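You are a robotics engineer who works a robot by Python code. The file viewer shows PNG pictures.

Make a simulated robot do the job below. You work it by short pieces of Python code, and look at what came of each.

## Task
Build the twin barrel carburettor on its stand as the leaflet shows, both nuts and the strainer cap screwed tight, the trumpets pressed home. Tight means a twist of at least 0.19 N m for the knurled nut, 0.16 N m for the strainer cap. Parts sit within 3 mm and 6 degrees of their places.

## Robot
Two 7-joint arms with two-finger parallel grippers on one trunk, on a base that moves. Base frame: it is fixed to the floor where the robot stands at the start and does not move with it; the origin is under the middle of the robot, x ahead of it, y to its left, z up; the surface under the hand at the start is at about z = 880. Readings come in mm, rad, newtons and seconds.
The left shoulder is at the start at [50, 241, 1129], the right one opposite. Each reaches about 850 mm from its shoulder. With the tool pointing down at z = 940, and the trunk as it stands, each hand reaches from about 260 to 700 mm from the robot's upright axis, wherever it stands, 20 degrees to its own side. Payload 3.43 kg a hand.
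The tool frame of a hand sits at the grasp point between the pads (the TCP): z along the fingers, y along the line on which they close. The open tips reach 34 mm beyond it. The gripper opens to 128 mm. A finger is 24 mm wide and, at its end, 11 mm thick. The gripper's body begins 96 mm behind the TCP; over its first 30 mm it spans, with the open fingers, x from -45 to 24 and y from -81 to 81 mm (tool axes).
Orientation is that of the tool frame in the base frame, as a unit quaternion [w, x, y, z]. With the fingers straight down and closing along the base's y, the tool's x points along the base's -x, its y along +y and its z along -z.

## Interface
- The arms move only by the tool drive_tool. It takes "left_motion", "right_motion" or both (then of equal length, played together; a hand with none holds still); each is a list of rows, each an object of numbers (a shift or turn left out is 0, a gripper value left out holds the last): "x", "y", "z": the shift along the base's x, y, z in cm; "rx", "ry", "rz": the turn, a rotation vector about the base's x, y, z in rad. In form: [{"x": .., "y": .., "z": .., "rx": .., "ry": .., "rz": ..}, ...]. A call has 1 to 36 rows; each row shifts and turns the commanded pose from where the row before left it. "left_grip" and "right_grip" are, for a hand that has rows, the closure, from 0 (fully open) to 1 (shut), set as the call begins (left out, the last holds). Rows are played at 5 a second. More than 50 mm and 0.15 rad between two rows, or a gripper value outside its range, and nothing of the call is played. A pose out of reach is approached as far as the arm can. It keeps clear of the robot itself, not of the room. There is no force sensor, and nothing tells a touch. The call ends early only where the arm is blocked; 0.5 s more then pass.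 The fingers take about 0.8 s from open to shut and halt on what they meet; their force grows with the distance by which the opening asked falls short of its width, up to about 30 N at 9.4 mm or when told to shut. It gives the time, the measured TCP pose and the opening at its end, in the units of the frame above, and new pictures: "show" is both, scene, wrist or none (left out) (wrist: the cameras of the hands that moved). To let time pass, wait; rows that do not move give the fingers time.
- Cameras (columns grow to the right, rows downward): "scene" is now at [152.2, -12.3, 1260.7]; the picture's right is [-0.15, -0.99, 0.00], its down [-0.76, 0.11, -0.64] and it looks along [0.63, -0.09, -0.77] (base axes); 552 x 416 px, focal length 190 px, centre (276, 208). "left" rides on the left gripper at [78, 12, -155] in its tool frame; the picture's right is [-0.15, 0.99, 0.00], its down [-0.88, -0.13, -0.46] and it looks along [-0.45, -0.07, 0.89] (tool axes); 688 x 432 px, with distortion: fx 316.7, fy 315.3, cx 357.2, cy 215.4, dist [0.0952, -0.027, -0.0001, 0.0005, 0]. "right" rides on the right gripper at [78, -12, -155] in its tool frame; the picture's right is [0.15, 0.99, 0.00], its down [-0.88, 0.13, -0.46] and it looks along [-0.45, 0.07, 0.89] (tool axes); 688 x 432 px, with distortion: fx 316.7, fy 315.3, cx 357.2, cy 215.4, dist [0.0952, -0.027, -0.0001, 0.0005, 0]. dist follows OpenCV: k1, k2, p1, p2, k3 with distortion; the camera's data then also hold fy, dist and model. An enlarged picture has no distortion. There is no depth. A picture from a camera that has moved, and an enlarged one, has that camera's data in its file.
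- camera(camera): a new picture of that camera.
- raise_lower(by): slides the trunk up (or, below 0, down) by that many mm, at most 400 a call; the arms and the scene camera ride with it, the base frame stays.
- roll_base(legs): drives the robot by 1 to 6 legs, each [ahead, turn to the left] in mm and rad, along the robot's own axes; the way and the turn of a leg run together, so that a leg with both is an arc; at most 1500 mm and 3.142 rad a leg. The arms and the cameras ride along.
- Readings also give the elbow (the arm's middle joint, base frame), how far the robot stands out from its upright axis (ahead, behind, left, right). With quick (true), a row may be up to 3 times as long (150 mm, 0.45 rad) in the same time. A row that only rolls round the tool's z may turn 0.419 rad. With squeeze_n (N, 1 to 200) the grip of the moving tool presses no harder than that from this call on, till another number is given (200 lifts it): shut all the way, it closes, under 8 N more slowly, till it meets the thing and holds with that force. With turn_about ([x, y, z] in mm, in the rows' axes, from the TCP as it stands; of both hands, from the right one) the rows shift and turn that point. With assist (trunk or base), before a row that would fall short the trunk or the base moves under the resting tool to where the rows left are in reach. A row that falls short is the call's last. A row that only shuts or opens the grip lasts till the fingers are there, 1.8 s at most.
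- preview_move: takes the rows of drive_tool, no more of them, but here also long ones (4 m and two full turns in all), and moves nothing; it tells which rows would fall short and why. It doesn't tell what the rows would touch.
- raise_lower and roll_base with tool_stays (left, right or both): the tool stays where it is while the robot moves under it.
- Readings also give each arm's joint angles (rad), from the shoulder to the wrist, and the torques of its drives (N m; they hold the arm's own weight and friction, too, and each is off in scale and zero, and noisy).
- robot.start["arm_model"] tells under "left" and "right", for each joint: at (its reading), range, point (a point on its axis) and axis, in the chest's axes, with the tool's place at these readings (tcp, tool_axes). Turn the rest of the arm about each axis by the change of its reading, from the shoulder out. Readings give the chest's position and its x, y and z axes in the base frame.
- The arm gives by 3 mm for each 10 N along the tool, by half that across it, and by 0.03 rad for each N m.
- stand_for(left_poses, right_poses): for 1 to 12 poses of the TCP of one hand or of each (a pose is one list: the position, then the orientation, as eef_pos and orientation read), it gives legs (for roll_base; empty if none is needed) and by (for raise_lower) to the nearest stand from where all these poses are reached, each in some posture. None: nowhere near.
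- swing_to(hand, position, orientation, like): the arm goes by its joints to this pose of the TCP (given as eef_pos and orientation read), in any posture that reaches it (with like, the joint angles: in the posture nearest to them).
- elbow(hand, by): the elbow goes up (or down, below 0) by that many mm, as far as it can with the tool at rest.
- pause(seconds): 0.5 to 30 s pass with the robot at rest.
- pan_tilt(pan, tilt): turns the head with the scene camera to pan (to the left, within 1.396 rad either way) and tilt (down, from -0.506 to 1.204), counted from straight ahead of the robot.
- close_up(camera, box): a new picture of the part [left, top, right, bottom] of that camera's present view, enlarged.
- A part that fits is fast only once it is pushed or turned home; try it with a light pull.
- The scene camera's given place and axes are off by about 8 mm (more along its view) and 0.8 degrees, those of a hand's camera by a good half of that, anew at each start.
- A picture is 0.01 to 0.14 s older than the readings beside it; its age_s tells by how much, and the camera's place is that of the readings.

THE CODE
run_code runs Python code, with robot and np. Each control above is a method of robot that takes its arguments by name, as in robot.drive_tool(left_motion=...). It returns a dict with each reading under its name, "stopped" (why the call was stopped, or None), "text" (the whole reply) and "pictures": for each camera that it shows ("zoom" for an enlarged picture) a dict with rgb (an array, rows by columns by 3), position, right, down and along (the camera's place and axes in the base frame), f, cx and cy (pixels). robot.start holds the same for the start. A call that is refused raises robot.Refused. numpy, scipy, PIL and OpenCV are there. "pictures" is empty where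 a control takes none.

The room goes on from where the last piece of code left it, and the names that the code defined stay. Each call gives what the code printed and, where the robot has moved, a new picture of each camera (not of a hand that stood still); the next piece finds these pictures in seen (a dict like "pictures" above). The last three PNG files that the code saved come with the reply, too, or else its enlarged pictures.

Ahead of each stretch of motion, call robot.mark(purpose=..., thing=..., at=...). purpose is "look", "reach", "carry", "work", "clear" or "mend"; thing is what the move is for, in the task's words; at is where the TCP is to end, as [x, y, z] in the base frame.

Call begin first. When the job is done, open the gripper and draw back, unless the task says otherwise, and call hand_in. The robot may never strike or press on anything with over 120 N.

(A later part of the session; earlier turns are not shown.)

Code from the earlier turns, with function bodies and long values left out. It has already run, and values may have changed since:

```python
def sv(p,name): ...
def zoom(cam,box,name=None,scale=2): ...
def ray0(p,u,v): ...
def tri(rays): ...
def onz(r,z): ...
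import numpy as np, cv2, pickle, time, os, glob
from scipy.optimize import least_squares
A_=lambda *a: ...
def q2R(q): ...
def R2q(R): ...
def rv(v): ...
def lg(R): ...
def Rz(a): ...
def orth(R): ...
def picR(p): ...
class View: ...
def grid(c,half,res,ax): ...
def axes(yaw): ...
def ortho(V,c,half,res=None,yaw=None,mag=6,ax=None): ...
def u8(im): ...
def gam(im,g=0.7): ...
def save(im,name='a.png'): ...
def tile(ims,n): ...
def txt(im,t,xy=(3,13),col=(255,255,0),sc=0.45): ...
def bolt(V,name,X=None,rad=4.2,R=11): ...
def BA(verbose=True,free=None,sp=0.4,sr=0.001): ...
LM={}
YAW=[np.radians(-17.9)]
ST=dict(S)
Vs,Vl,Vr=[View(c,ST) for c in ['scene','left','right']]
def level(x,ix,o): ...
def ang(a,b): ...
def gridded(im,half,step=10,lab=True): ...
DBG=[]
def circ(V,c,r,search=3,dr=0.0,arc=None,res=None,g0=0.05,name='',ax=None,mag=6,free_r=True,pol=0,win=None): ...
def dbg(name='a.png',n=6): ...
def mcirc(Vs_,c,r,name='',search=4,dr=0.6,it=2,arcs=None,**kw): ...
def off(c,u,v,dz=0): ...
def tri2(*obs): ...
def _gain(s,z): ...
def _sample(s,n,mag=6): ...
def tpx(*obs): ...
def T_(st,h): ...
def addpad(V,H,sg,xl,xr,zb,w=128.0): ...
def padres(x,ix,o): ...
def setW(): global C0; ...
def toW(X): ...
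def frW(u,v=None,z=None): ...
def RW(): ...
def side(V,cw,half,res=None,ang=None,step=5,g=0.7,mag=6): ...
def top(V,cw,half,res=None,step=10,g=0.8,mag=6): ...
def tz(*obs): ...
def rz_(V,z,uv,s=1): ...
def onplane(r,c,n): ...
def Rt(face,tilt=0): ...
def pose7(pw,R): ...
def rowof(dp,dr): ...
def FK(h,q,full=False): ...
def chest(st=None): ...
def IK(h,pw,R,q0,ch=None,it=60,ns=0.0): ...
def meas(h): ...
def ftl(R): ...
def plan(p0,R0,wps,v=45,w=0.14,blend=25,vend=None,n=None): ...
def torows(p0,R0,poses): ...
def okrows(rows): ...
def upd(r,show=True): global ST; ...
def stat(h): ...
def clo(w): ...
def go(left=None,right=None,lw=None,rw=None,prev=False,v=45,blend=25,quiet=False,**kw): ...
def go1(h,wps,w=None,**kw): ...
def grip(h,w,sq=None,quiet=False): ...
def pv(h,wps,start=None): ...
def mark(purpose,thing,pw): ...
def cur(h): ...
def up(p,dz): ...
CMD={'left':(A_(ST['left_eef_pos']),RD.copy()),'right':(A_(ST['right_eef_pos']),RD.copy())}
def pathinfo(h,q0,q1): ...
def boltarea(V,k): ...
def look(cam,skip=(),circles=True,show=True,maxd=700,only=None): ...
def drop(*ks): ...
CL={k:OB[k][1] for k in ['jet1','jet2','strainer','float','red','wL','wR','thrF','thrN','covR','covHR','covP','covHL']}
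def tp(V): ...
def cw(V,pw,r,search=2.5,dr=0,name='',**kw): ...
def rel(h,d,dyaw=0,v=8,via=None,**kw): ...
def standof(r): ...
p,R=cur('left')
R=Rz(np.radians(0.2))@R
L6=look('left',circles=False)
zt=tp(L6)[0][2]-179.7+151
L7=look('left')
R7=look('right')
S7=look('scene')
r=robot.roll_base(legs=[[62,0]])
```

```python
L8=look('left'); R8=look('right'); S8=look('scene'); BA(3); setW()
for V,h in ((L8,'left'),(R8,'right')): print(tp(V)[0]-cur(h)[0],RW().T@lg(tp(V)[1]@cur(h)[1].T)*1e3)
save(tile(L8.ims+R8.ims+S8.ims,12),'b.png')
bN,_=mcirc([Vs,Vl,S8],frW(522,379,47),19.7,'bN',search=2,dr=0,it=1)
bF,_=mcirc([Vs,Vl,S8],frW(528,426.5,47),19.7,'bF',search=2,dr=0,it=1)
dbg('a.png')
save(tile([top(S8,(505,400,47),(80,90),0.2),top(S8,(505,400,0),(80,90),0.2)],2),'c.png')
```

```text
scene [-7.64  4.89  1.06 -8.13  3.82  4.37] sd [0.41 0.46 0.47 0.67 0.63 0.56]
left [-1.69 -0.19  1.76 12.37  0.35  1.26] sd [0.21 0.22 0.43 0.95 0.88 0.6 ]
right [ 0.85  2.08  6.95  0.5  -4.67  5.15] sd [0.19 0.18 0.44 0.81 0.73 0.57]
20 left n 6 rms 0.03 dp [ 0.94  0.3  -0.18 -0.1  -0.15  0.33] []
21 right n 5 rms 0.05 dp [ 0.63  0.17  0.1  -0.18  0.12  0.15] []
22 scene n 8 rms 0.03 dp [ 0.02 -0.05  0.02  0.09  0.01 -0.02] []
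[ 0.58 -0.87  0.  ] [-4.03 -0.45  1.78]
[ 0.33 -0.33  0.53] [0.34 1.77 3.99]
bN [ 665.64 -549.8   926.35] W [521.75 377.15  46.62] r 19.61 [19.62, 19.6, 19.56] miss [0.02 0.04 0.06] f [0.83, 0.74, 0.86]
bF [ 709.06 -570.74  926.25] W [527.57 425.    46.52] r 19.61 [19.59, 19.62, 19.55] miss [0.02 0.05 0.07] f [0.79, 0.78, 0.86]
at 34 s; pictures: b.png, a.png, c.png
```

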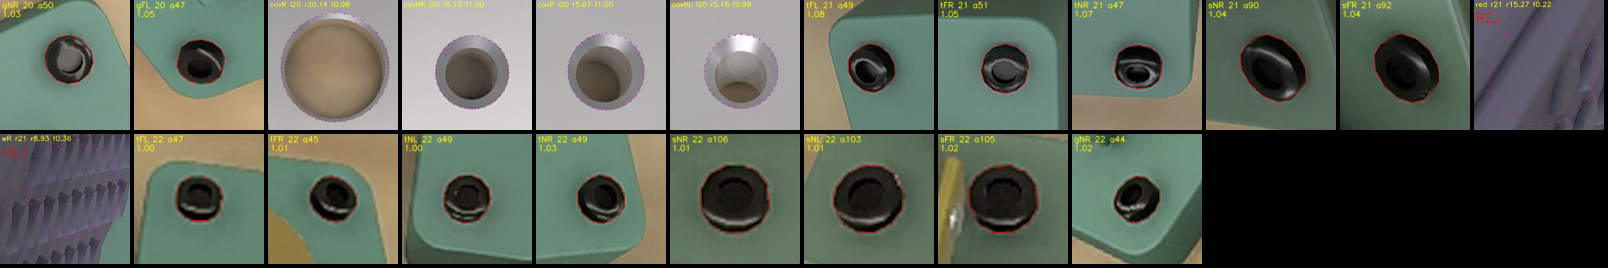

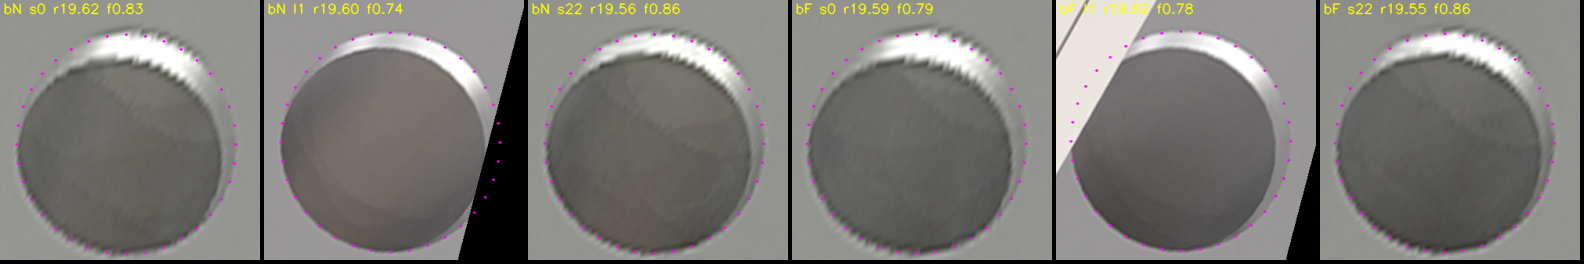

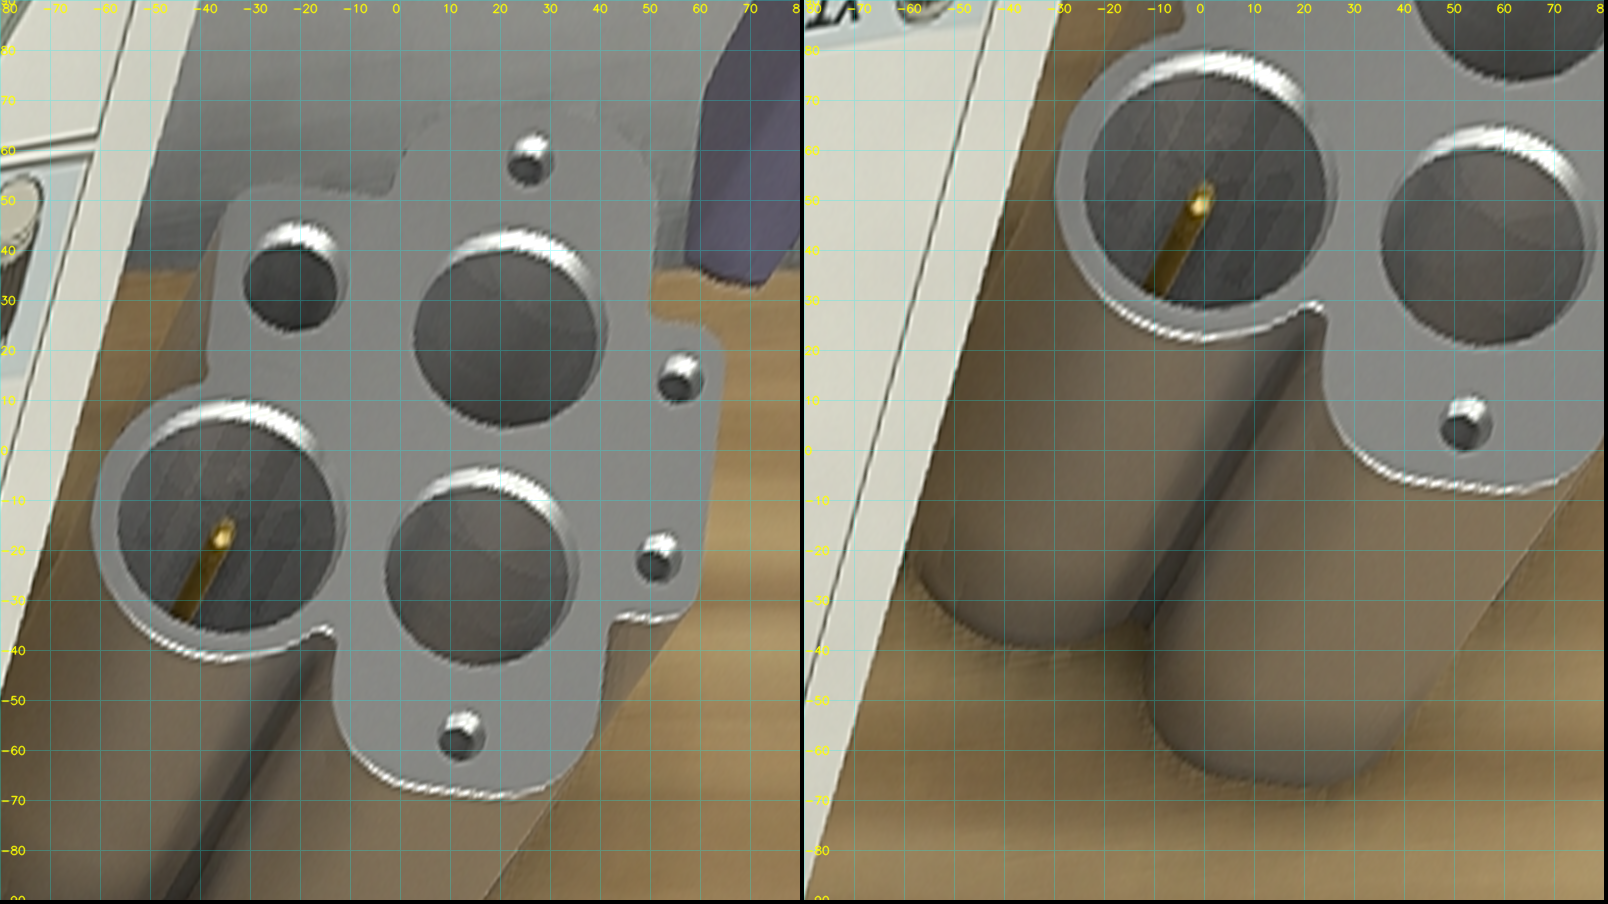

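```python
bc=(toW(bN)+toW(bF))/2; ba=np.degrees(np.arctan2(*(toW(bF)-toW(bN))[1::-1])); print(bc,ba)
def inpart(c,a,u,v,z): a=np.radians(a); return A_(c[0]+u*np.cos(a)-v*np.sin(a),c[1]+u*np.sin(a)+v*np.cos(a),z)
def bodygrip(c,a,z0,lean):
    R=Rt(a+180,-lean); tz=RW().T@R[:,2]
    return inpart(c,a,-16,18.4,z0+27)+tz*(19-34),R
for lean in (6,9,12):
    g,Rg=bodygrip(bc,ba,0,lean); g2,R2_=bodygrip((0,0),0,66,lean); print(lean,g,g2)
    wps=[(up(g,70),Rg),(g,Rg),(up(g,60),Rg),(A_(520,150,160),Rg),(A_(400,20,190),Rt(230,-lean)),(up(g2,100),R2_),(g2,R2_)]
    pv('right',wps); q=ST['right_joint angles']
    for p,R in wps: q,e1,e2=IK('right',p,R,q,ns=0.1); print('  ',q,round(e1,1),round(e2,3))
```

```text
[524.66 401.08  46.57] 83.05944361477928
6 [504.27 385.86  41.92] [-17.57  18.4  107.92]
pv right right hand would fall short: row 1, 2, 3 (row 1: joint 7 at its end (1 is at the shoulder); short by 8.0 mm and 0.0 rad; another posture of the arm reaches the last pose; with assist the robot looks for a place from which the rows are in reach)
   [ 1.56  0.56 -1.49  0.16  1.49 -1.47 -3.  ] 6.8 0.011
   [ 1.41  0.61 -1.38  0.28  1.42 -1.37 -2.95] 8.8 0.151
   [ 1.51  0.62 -1.33  0.28  1.34 -1.48 -3.  ] 13.7 0.133
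   [ 1.38  1.53 -1.22  1.89  1.54 -1.65 -2.34] 0.0 0.0
   [ 1.7   1.38 -1.38  2.39  1.72 -1.81 -1.09] 0.0 0.0
   [ 1.86 -0.13 -1.65  1.17  1.88 -1.68  0.04] 0.0 0.0
   [ 1.65 -0.12 -1.69  1.22  1.69 -1.58  0.09] 0.0 0.0
9 [504.18 385.09  41.82] [-18.35  18.4  107.82]
pv right every row is in reach
   [ 1.54  0.72 -1.5   0.49  1.48 -1.42 -2.92] 0.0 0.0
   [ 1.39  0.66 -1.36  0.39  1.4  -1.32 -2.97] 0.0 0.0
   [ 1.5   0.71 -1.39  0.48  1.39 -1.43 -2.93] 0.0 0.0
   [ 1.4   1.56 -1.25  1.94  1.51 -1.6  -2.32] 0.0 0.0
   [ 1.75  1.36 -1.43  2.43  1.69 -1.82 -1.05] 0.0 0.0
   [ 1.87 -0.18 -1.67  1.09  1.9  -1.73  0.01] 0.0 0.0
   [ 1.65 -0.17 -1.71  1.15  1.71 -1.62  0.06] 0.0 0.0
12 [504.09 384.32  41.67] [-19.12  18.4  107.67]
pv right every row is in reach
   [ 1.54  0.81 -1.52  0.68  1.47 -1.37 -2.82] 0.0 0.0
   [ 1.37  0.77 -1.41  0.61  1.41 -1.27 -2.85] 0.0 0.0
   [ 1.48  0.81 -1.42  0.67  1.4  -1.38 -2.83] 0.0 0.0
   [ 1.39  1.59 -1.26  1.99  1.47 -1.55 -2.3 ] 0.0 0.0
   [ 1.79  1.34 -1.48  2.46  1.66 -1.84 -1.01] 0.0 0.0
   [ 1.87 -0.23 -1.69  1.02  1.91 -1.78 -0.02] 0.0 0.0
   [ 1.65 -0.22 -1.72  1.07  1.72 -1.67  0.03] 0.0 0.0
at 34 s; pictures: scene
```

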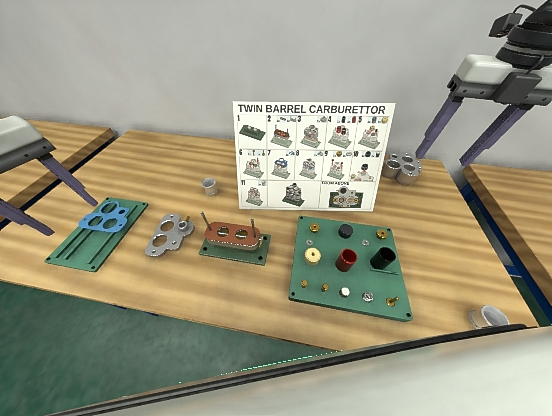

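```python
g,Rg=bodygrip(bc,ba,0,12)
mark('reach','main body',g)
go(right=[(A_(503,290,175),Rg),(up(g,75),Rg,35),(up(g,48),Rg,14)],rw=128,blend=30)
R9=look('right'); S9=View('scene',ST); S9.dp=S8.dp+np.r_[S8.tb-S9.tb,lg(S8.Rb@S9.Rb.T)]
print(len(R9.obs))
for k,X in (('bN',bN),('bF',bF)):
    LM[k]=X.copy(); CL[k]=19.65
    for V in (Vs,Vl,S8): V.obs[k]=(V.co[k],0.25)
    c,rr,f,rms=circ(R9,X,19.65,2.5,name=k); print(toW(c),rr,f); R9.obs[k]=(R9.norm(c),0.12)
BA(2); setW(); print(tp(R9)[0],ftl(tp(R9)[1]),cur('right')[0],toW(LM['bN']),toW(LM['bF']))
dbg('a.png')
def topa(V,c,a,half,res=None,step=10,g=0.8):
    return gridded(gam(ortho(V,frW(c),half,res,yaw=YAW[0]+np.radians(a)),g),half,step)
bc=(toW(LM['bN'])+toW(LM['bF']))/2; ba=np.degrees(np.arctan2(*(toW(LM['bF'])-toW(LM['bN']))[1::-1])); print(bc,ba)
save(topa(R9,inpart(bc,ba,0,20,bc[2]),ba,(80,70),0.125),'b.png')
```

```text
t36.8 right W [504.6 383.3  90.6] ftl [-96.87 -12.    -0.03] w 128.1 m-c [ 0.6 -1.   0.9] [0.  0.5 1.3] q [ 1.65  0.8  -1.92  0.67  1.78 -1.23 -2.83] tq [15.48, -1.46, 4.62, -1.82, -0.21, 0.32, -0.08]
0
[521.1  376.99  46.62] 19.61647224958051 1.0
[526.78 424.63  46.52] 19.649221084561013 0.8833333333333333
scene [-7.62  4.88  1.11 -8.14  3.73  4.28] sd [0.4  0.46 0.46 0.65 0.61 0.55]
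left [-1.71 -0.22  1.77 12.46  0.46  1.24] sd [0.2  0.21 0.43 0.93 0.87 0.59]
right [ 0.83  2.07  6.97  0.55 -4.65  5.08] sd [0.19 0.18 0.43 0.81 0.73 0.56]
22 scene n 10 rms 0.03 dp [-0.01 -0.05  0.    0.08 -0.03 -0.01] []
23 right n 2 rms 0.01 dp [-0.15 -0.38  0.05 -0.05  0.01 -0.04] []
[505.1  383.26  90.61] [-96.78 -12.01   0.14] [504.14 384.27  89.66] [521.56 376.94  46.71] [527.24 424.56  46.74]
[524.4  400.75  46.72] 83.20167855570382
at 37 s; pictures: scene, right, a.png, b.png
```

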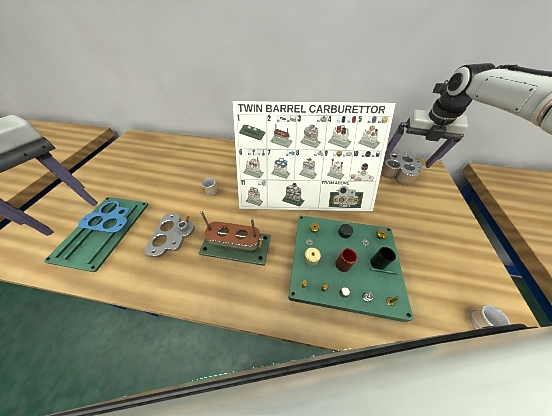

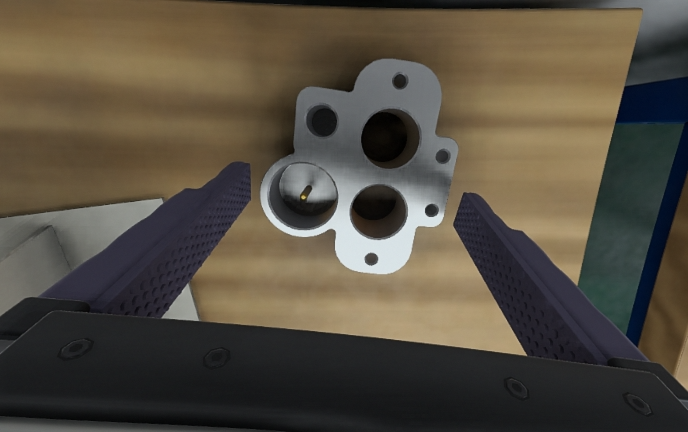

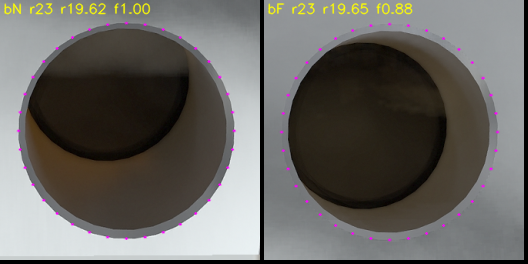

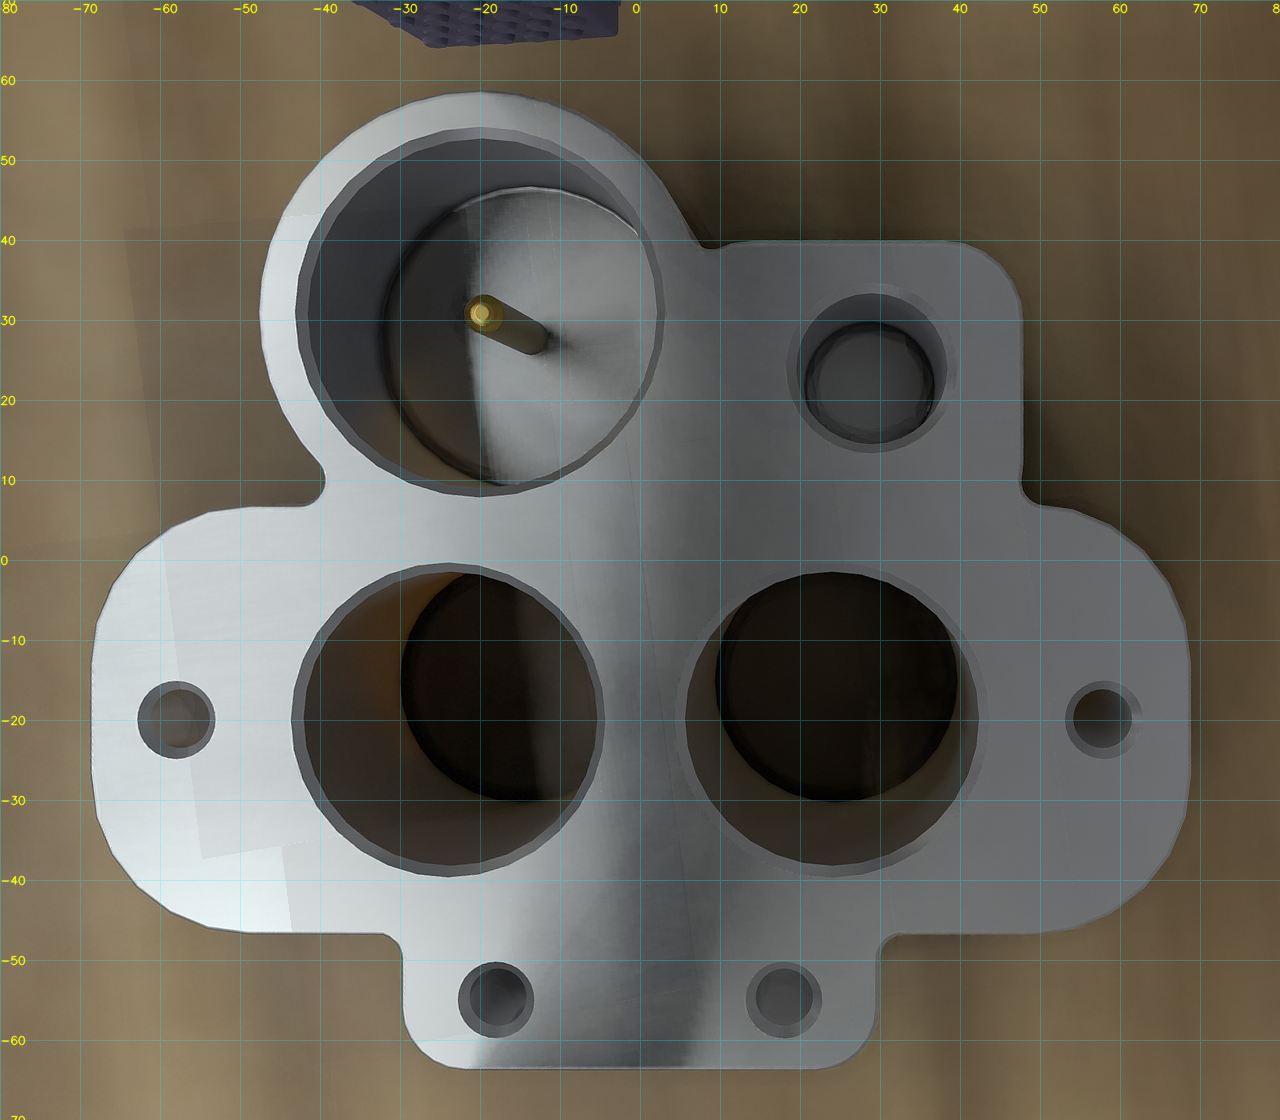

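```python
p,R=cur('right')
go(right=[(p+A_(-0.5,0.3,-12),R,6),(p+A_(-0.5,0.5,-48.5),R,12)],blend=0)
R10=look('right'); BA(2); setW(); print(tp(R10)[0],ftl(tp(R10)[1])); save(tile(R10.ims,10),'b.png')
print(toW(LM['bN']),toW(LM['bF']))
```

```text
t38.4 right W [504.3 383.3  43.2] ftl [-96.87 -12.    -0.03] w 128.1 m-c [ 0.6 -1.4  2. ] [0.  0.5 1.3] q [ 1.55  0.76 -1.95  0.61  1.83 -1.14 -2.86] tq [15.43, -0.6, 3.74, -2.06, -0.22, 0.35, -0.01]
scene [-7.65  4.91  1.09 -8.12  3.83  4.37] sd [0.4  0.46 0.46 0.65 0.61 0.54]
left [-1.71 -0.2   1.79 12.45  0.35  1.33] sd [0.2  0.21 0.43 0.93 0.86 0.58]
right [ 0.86  2.08  7.    0.45 -4.69  5.16] sd [0.19 0.18 0.43 0.81 0.73 0.56]
23 right n 2 rms 0.01 dp [-0.44 -0.24  0.12 -0.04  0.05 -0.06] []
25 right n 2 rms 0.02 dp [ 0.67  0.05 -0.2   0.01  0.01  0.06] []
[503.91 384.04  42.95] [-96.84 -11.9    0.01]
[521.42 376.72  46.86] [527.1  424.33  46.88]
at 38 s; pictures: scene, right, b.png
```

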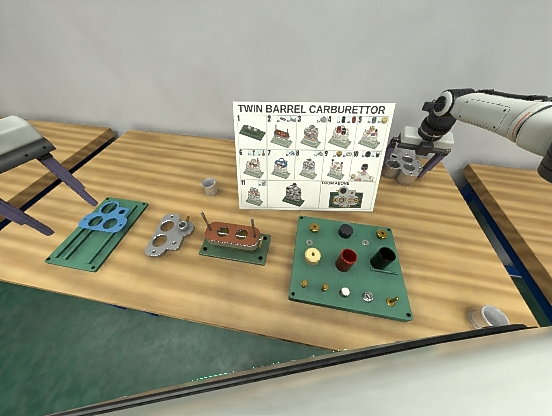

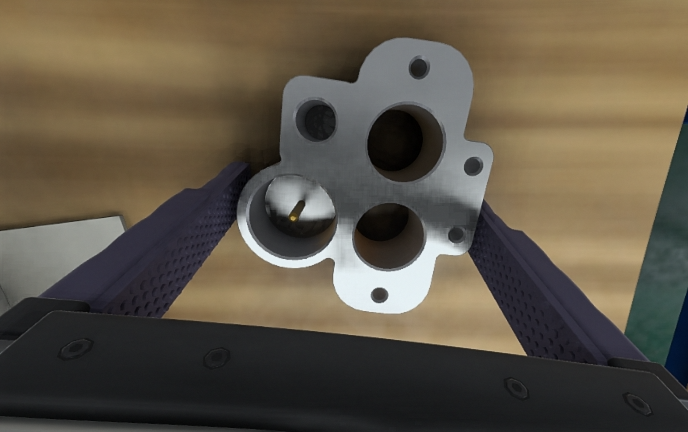

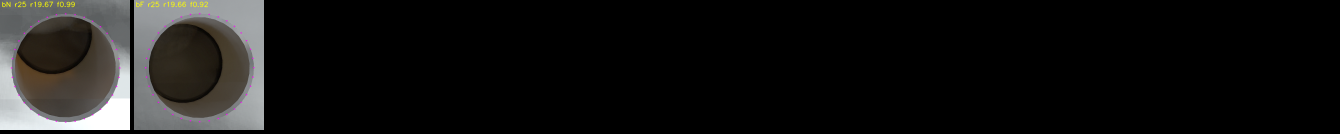

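```python
drop('bN','bF')
def intool(V,pw):
    R,t=V.body(); return R.T@(frW(pw)-t)
def fromtool(V,pt):
    R,t=V.body(); return toW(R@A_(pt)+t)
bc=(toW(LM['bN'])+toW(LM['bF']))/2; ba=np.degrees(np.arctan2(*(toW(LM['bF'])-toW(LM['bN']))[1::-1]))
BF={'bL':(-24,0,19.63),'bR':(24,0,19.63),'hL':(-58,0,4.83),'hR':(58,0,4.83),'ch':(-20,51,23.1),'pu':(29,44,10.1),'jL':(-18,-35,4.7),'jR':(18,-35,4.7)}
def partpose(V,R0,t0,feats,search=2,verbose=True,extra=(),**kw):
    """R0,t0: guess of the part's top-face frame in the base frame; returns the fitted one"""
    obs=[]
    for W_ in [V]+list(extra):
        for k,f in feats.items():
            P_=A_(f[0],f[1],f[3] if len(f)>3 else 0); X=t0+R0@P_
            if not W_.vis(X,8): continue
            c,rr,fr,rms=circ(W_,X,f[2],search,name=k,ax=(R0[:,0],R0[:,1]),**kw)
            if fr>0.6 and abs(rr-f[2])<0.25+0.015*f[2]: obs.append((W_,k,P_,W_.norm(c)))
            else: txt(DBG[-1],'REJ',(3,45),(255,0,0),0.9)
    def res(x):
        R=rv(x[3:])@R0; r=[(W_.norm(t0+x[:3]+R@P_)-n)*W_.depth(t0)/(0.04 if W_.cam!='scene' else 0.1) for W_,k,P_,n in obs]
        return np.concatenate(r+[x[:3]/5,x[3:]/0.02])
    s=least_squares(res,np.zeros(6),loss='soft_l1',f_scale=2); x=s.x; R,t=rv(x[3:])@R0,t0+x[:3]
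    if verbose: print('part W',toW(t).round(2),'rot deg',np.degrees(lg(RW().T@R)).round(2),'n',len(obs),'res',np.abs(res(x)[:-6]).max().round(1),'d',x[:3].round(2),np.degrees(x[3:]).round(2))
    return R,t
Rp,tp_=partpose(R10,RW()@Rz(np.radians(ba)),frW(bc),BF); dbg('a.png',8)
Rb_,tb_=R10.body(); HOLD=(Rb_.T@Rp,Rb_.T@(tp_-tb_))
grip('right',0,sq=200)
p,R=cur('right'); mark('carry','main body',(-19,17.5,108))
go(right=[(p+A_(0,-3,30),R,10)])
R11=View('right',ST); Rb_,tb_=R11.body()
Rp,tp_=partpose(R11,Rb_@HOLD[0],tb_+Rb_@HOLD[1],BF,search=3); dbg('b.png',8)
HOLD=(Rb_.T@Rp,Rb_.T@(tp_-tb_))
```

```text
part W [524.29 400.5   46.76] rot deg [-0.03  0.05 83.16] n 7 res 0.2 d [-0.04 -0.02 -0.12] [ 0.03  0.04 -0.03]
t39.6 right W [504.6 383.4  43.1] ftl [-96.86 -12.11  -0.05] w 122.6 m-c [ 1.1 -1.5  2. ] [2.  0.7 1.4] q [ 1.55  0.76 -1.95  0.61  1.83 -1.14 -2.86] tq [15.47, -0.86, 3.95, -2.36, -0.04, 0.22, -0.12]
t40.9 right W [503.4 381.1  71. ] ftl [-96.99 -11.55   0.06] w 122.6 m-c [-0.2 -0.7 -0.1] [-7.9 -0.2 -0.8] q [ 1.62  0.8  -1.94  0.68  1.8  -1.2  -2.83] tq [21.41, -0.81, 6.56, -2.84, -0.45, 0.86, -0.04]
part W [523.1  397.74  74.76] rot deg [-0.22  0.41 83.11] n 7 res 0.3 d [0.32 0.58 0.04] [ 0.03  0.   -0.06]
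at 41 s; pictures: scene, right
```

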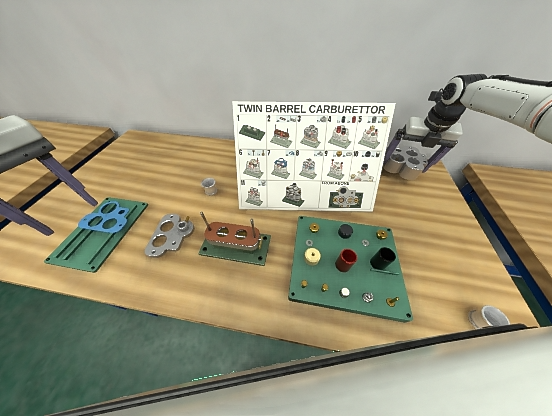

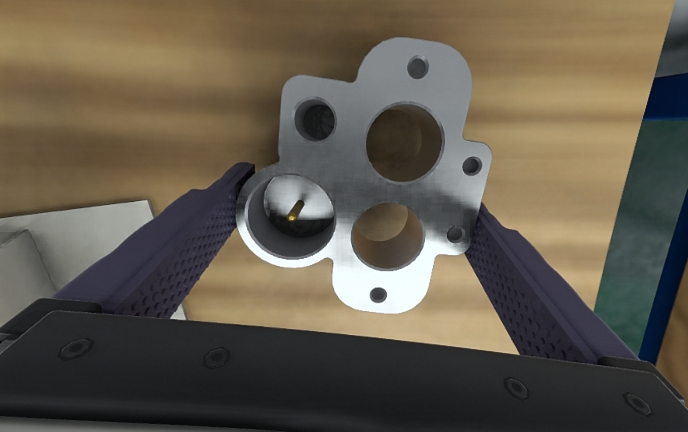

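```python
def toolfor(H,pw,yaw):
    Rp=RW()@Rz(np.radians(yaw)); R=Rp@H[0].T; return toW(frW(pw)-R@H[1]),R
g2,R2_=toolfor(HOLD,(0.4,0.2,66.2+46.7),0.3); print(g2,ftl(R2_))
R2c=rv(RW()@A_(0,-0.006,0))@R2_
wps=[(A_(505,330,130),Rg,25),(A_(505,170,180),Rg,40),(A_(380,60,205),Rt(228,-12),40),(A_(90,20,212),R2c,40),(up(g2,102),R2c,30),(up(g2,82),R2c,10)]
go(right=wps,prev=True,blend=40)
r=go(right=wps,blend=40)
R12=look('right',circles=False); S10=look('scene',skip=['sFL','sFR']); BA(2); setW(); save(tile(R12.ims+S10.ims,10),'b.png')
print(tp(R12)[0],ftl(tp(R12)[1])); Rb_,tb_=R12.body()
Rp,tp_=partpose(R12,Rb_@HOLD[0],tb_+Rb_@HOLD[1],BF,search=3,extra=[S10]); dbg('a.png',8)
HOLD=(Rb_.T@Rp,Rb_.T@(tp_-tb_))
for u in (-58,58): print('hole bottom',toW(tp_+Rp@A_(u,0,-46.7)))
save(tile([top(V,(u,0,138.5),8,0.04,2) for V in (R12,S10) for u in (-58,58)],4),'c.png')
```

```text
[-18.51  17.69 109.02] [180.36 -11.96   0.05]
preview 26 every row is in reach
t46.6 right W [-19.5  19.  193.1] ftl [180.32 -12.15  -0.17] w 122.6 m-c [-1.   1.3  2.1] [ 3.7  2.8 -0.6] q [ 1.93 -0.24 -1.84  1.04  2.04 -1.66 -0.04] tq [16.9, 3.54, 7.07, -4.08, -0.16, -0.95, -0.11]
scene [-7.65  4.92  1.1  -8.12  3.83  4.38] sd [0.4  0.45 0.45 0.64 0.59 0.52]
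left [-1.71 -0.2   1.79 12.45  0.35  1.32] sd [0.2  0.21 0.43 0.93 0.86 0.58]
right [ 0.85  2.08  7.    0.45 -4.69  5.17] sd [0.19 0.18 0.43 0.8  0.73 0.56]
25 right n 2 rms 0.02 dp [ 0.67  0.05 -0.2   0.01  0.01  0.06] []
28 scene n 7 rms 0.02 dp [-0.02  0.   -0.04  0.04 -0.01 -0.05] []
[-19.51  18.98 193.15] [180.47 -12.24  -0.13]
part W [ -0.7    1.25 195.94] rot deg [-0.09  0.52  0.34] n 13 res 13.3 d [-0.21  0.2  -1.13] [ 0.84 -0.01 -0.07]
hole bottom [-59.12   0.84 149.76]
hole bottom [ 56.87   1.52 148.71]
at 47 s; pictures: scene, right, b.png, c.png
```

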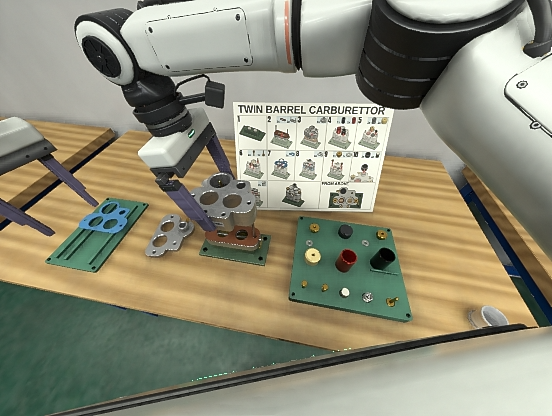

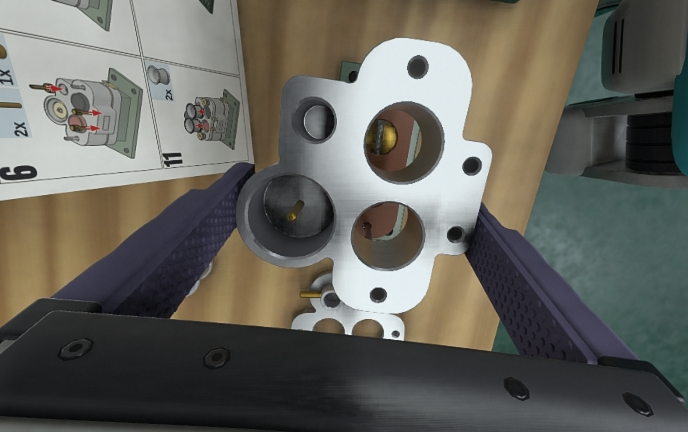

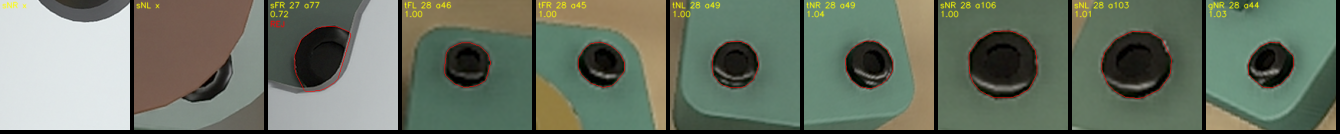

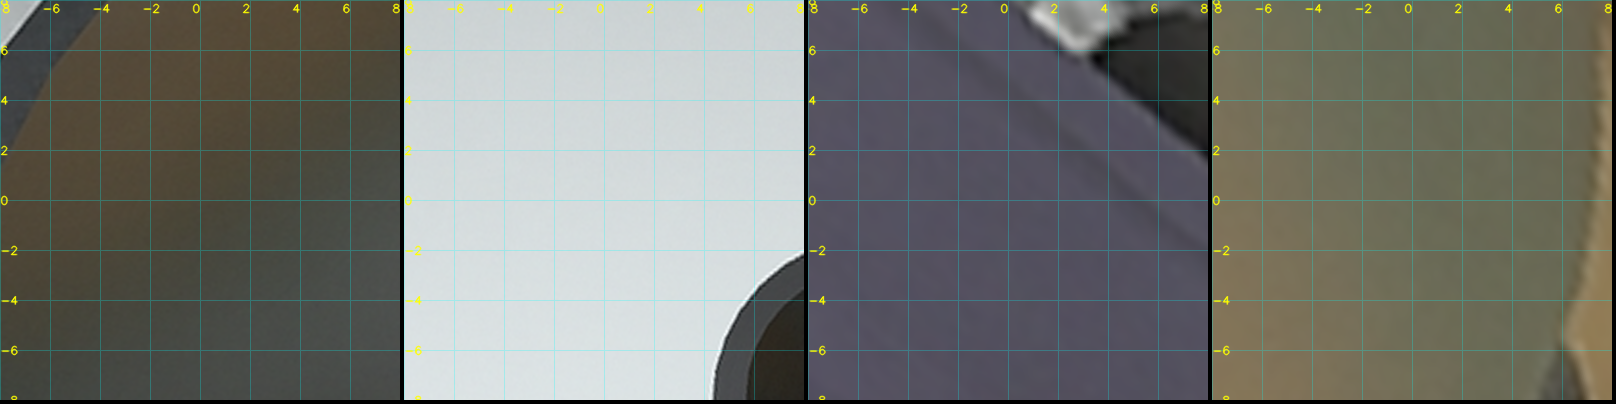

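```python
def partpose2(V,H,feats,S_,search=2.5,verbose=True,sh=(2,0.01),**kw):
    """in-hand pose H and the hand view's pose error, from the hand view V and other views S_"""
    Rb,tb=V.body(); R0,t0=Rb@H[0],tb+Rb@H[1]; obs=[]
    for W_ in [V]+list(S_):
        for k,f in feats.items():
            P_=A_(f[0],f[1],f[3] if len(f)>3 else 0); X=t0+R0@P_
            if not W_.vis(X,8): continue
            c,rr,fr,rms=circ(W_,X,f[2],search,name=k,ax=(R0[:,0],R0[:,1]),**kw)
            if fr>0.6 and abs(rr-f[2])<0.2+0.012*f[2]: obs.append((W_,k,P_,W_.norm(c)))
            else: txt(DBG[-1],'REJ',(3,45),(255,0,0),0.9)
    def pp(x):
        V.dp=x[6:]; Rb,tb=V.body(); Hn=(rv(x[3:6])@H[0],H[1]+x[:3]); return Rb@Hn[0],tb+Rb@Hn[1],Hn
    def res(x):
        R,t,_=pp(x); r=[(W_.norm(t+R@P_)-n)*W_.depth(t0)/(0.04 if W_.cam!='scene' else 0.08) for W_,k,P_,n in obs]
        r+=[(V.norm(LM[k])-n)*V.depth(LM[k])/s for k,(n,s) in V.obs.items()]
        return np.concatenate(r+[x[:3]/sh[0],x[3:6]/sh[1],x[6:9]/0.6,x[9:]/0.001])
    s=least_squares(res,np.r_[np.zeros(6),V.dp],loss='soft_l1',f_scale=2,x_scale=[1,1,1,.01,.01,.01]*2); x=s.x; R,t,Hn=pp(x)
    if verbose: print('part W',toW(t).round(2),'rot deg',np.degrees(lg(RW().T@R)).round(2),'n',len(obs),'res',np.abs(res(x)[:-12]).max().round(1),'slip',x[:3].round(2),np.degrees(x[3:6]).round(2),'dp',(x[6:]*A_(1,1,1,1e3,1e3,1e3)).round(2))
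    return R,t,Hn
Rb_,tb_=R11.body(); Rp,tp_=partpose(R11,Rb_@HOLD[0],tb_+Rb_@HOLD[1],BF,search=3); DBG.clear(); HOLD=(Rb_.T@Rp,Rb_.T@(tp_-tb_))
Rp,tp_,HOLD=partpose2(R12,HOLD,BF,[S10]); dbg('a.png',8)
for u in (-58,58): print('hole bottom',toW(tp_+Rp@A_(u,0,-46.7)))
print(tp(R12)[0],cur('right')[0])
cw(S10,(24,0,66.2),15.72,1.5); DBG.clear()
```

```text
part W [523.11 397.77  74.73] rot deg [-0.32  0.46 83.08] n 7 res 0.4 d [0.27 0.16 1.1 ] [-0.11 -0.73  0.04]
part W [ -0.63   0.77 195.47] rot deg [ 0.2  -0.18  0.43] n 13 res 0.5 slip [-0.07 -0.01 -0.  ] [ 0.07  0.   -0.04] dp [-0.7   0.25 -1.55  0.09 -0.11 -0.13]
hole bottom [-58.48   0.5  148.59]
hole bottom [ 57.51   1.37 148.95]
[-19.52  18.23 191.6 ] [-18.51  17.69 191.02]
 scene [24.35  0.54 66.2 ] r 15.37 f 0.59 rms 0.14
at 47 s; pictures: none, as the robot has not moved
```

```python
p,R=cur('right'); R=rv(RW()@np.radians([-0.15,0.15,-0.15]))@R
go(right=[(p+A_(0.9,-0.6,-4),R,4),(p+A_(0.9,-0.6,-26),R,5)],blend=0)
def sview(prev=None):
    prev=prev or SREF[0]; V=View('scene',ST); V.dp=prev.dp+np.r_[prev.tb-V.tb,lg(prev.Rb@V.Rb.T)]; return V
SREF=[S10]
R13=View('right',ST); S11=sview(); print(S11.tb-S10.tb)
Rp,tp_,HOLD=partpose2(R13,HOLD,BF,[S11]); dbg('a.png',8)
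```

```text
t49.1 right W [-18.   16.2 165.7] ftl [180.33 -12.05  -0.23] w 122.6 m-c [-0.4 -0.9  0.7] [7.5 1.8 2.2] q [ 1.88 -0.23 -1.86  1.09  2.   -1.62 -0.01] tq [17.47, 3.15, 7.16, -3.32, 0.06, -1.34, -0.05]
[0.1 0.1 1.1]
part W [  1.44  -0.89 168.7 ] rot deg [ 0.24 -0.14  0.5 ] n 14 res 0.7 slip [-0.01  0.    0.01] [-0.01 -0.04  0.01] dp [ 0.14 -0.65 -0.89  0.28 -0.02 -0.41]
at 49 s; pictures: scene, right
```

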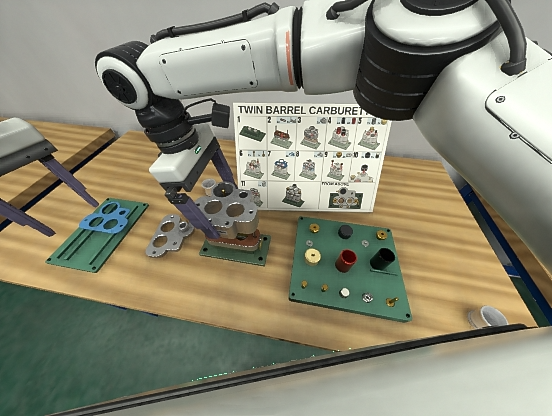

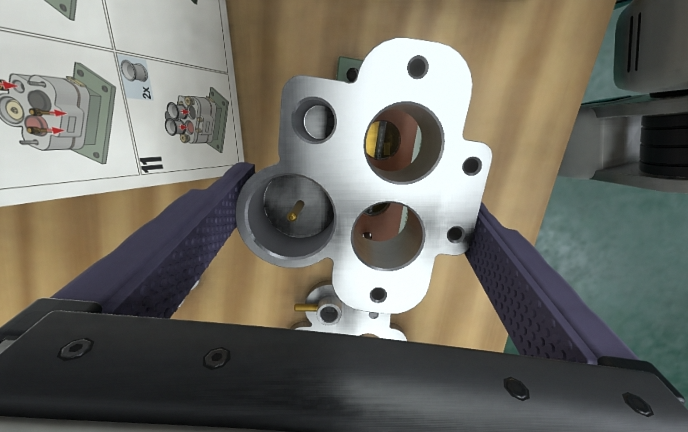

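```python
p,R=cur('right')
go(right=[(p+A_(-0.7,0.7,-15),R,9),(p+A_(-0.7,0.7,-48),R,12),(p+A_(-0.7,0.7,-58.3),R,5)],blend=0)
R14=look('right',circles=False); S12=look('scene',skip=['sFL','sFR']); BA(2); setW(); SREF[0]=S12
Rp,tp_,HOLD=partpose2(R14,HOLD,BF,[S12]); dbg('a.png',8); zoom('scene',[188,190,280,269],'c.png')
```

```text
t51.0 right W [-18.3  18.  107.8] ftl [180.3  -12.01   0.02] w 122.6 m-c [-0.   0.2  1.1] [3.1 2.5 1.7] q [ 1.8  -0.25 -1.94  1.08  1.98 -1.52 -0.01] tq [15.5, 1.54, 6.96, -2.88, 0.0, -0.67, -0.08]
scene [-7.66  4.92  1.12 -8.09  3.83  4.41] sd [0.39 0.44 0.45 0.63 0.58 0.51]
left [-1.71 -0.19  1.81 12.42  0.33  1.31] sd [0.2  0.21 0.42 0.93 0.86 0.58]
right [ 0.85  2.08  7.01  0.48 -4.68  5.22] sd [0.19 0.18 0.43 0.8  0.72 0.55]
31 right n 1 rms 0.02 dp [-0.46 -0.03  0.03 -0.02  0.13 -0.12] []
32 scene n 7 rms 0.03 dp [-0.03 -0.03  0.03  0.03 -0.06 -0.01] []
part W [  0.81   0.47 112.4 ] rot deg [-0.08 -0.21  0.46] n 14 res 3.3 slip [0.   0.01 0.01] [ 0.02  0.04 -0.  ] dp [-0.13 -0.2   0.57  1.16  0.9  -0.53]
at 51 s; pictures: scene, right, c.png
```

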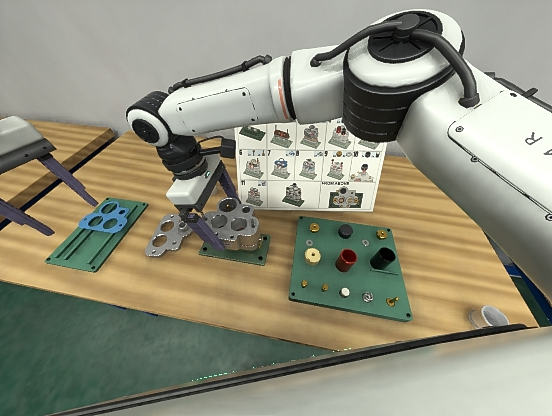

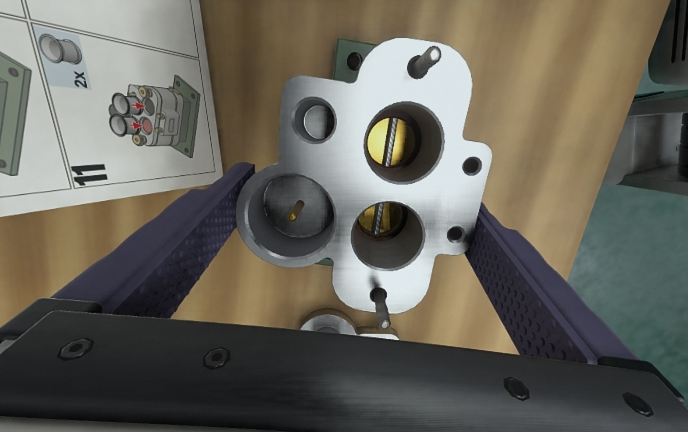

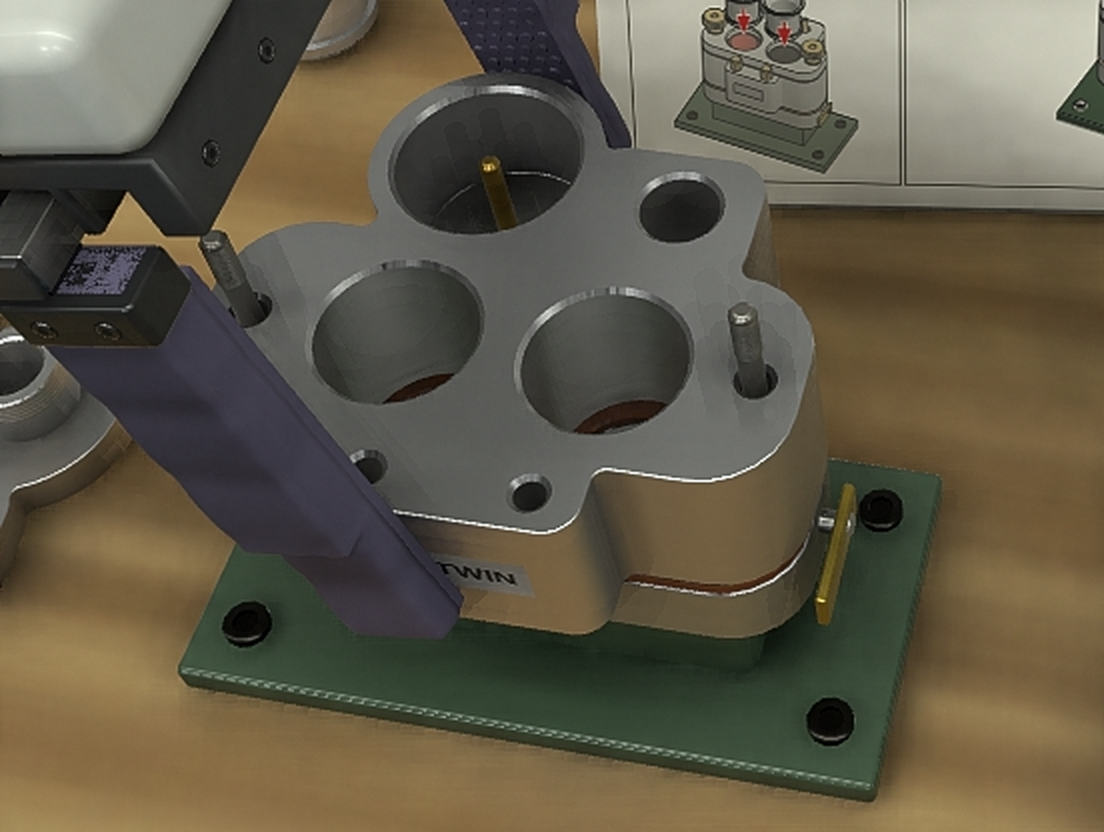

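```python
mark('clear','main body',(-18,18,190))
grip('right',128,quiet=True)
p,R=cur('right')
go(right=[(up(p,45),R,12),(up(p,85),R,25)],blend=0,quiet=True)
red=toW(LM['red']); print(red)
g=A_(red[0],red[1],red[2]-7+34)
mark('reach','red choke tube',g)
go(right=[(A_(120,10,195),Rt(180,-4)),(up(g,55),Rt(180),40),(g,Rt(180),12)],rw=52,blend=35)
R15=look('right'); S13=look('scene',skip=['sFL','sFR']); BA(2); setW(); SREF[0]=S13; save(tile(R15.ims+S13.ims,12),'b.png')
print(tp(R15)[0],ftl(tp(R15)[1]),toW(LM['red']))
BODY=partpose(S13,RW(),frW(0.8,0.4,112.3),BF,search=2); dbg('a.png',8)
save(tile([top(R15,toW(LM['red']),25,0.07,5),side(S13,up(toW(LM['red']),-25),(30,40),0.12)],2),'c.png')
```

```text
[280.59 -18.93  80.13]
t57.3 right W [282.2 -19.6 106.7] ftl [180.09  -0.11  -0.35] w 51.9 m-c [ 1.6 -0.6 -0.4] [ 6.  -1.9  1.6] q [ 2.    0.92 -2.05  2.4   1.65 -1.3   0.17] tq [9.4, -2.48, 5.29, -1.0, -0.16, 0.01, -0.05]
scene [-7.59  5.03  1.11 -8.12  3.8   4.5 ] sd [0.37 0.43 0.44 0.62 0.56 0.49]
left [-1.71 -0.22  1.8  12.48  0.44  1.38] sd [0.2  0.21 0.42 0.93 0.86 0.58]
right [ 0.88  2.1   7.01  0.36 -4.78  5.25] sd [0.18 0.17 0.43 0.77 0.69 0.53]
33 right n 4 rms 0.03 dp [ 0.79  0.57  0.94  0.29 -0.52 -0.13] []
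34 scene n 6 rms 0.02 dp [-0.06 -0.07  0.12  0.08  0.06 -0.06] []
[281.41 -18.95 107.77] [180.24  -0.12  -0.26] [280.63 -18.92  80.14]
part W [  0.99   0.39 112.45] rot deg [-0.05 -0.03  0.42] n 7 res 0.4 d [-0.07 -0.17  0.15] [-0.01  0.06  0.42]
at 57 s; pictures: scene, right, b.png, c.png
```

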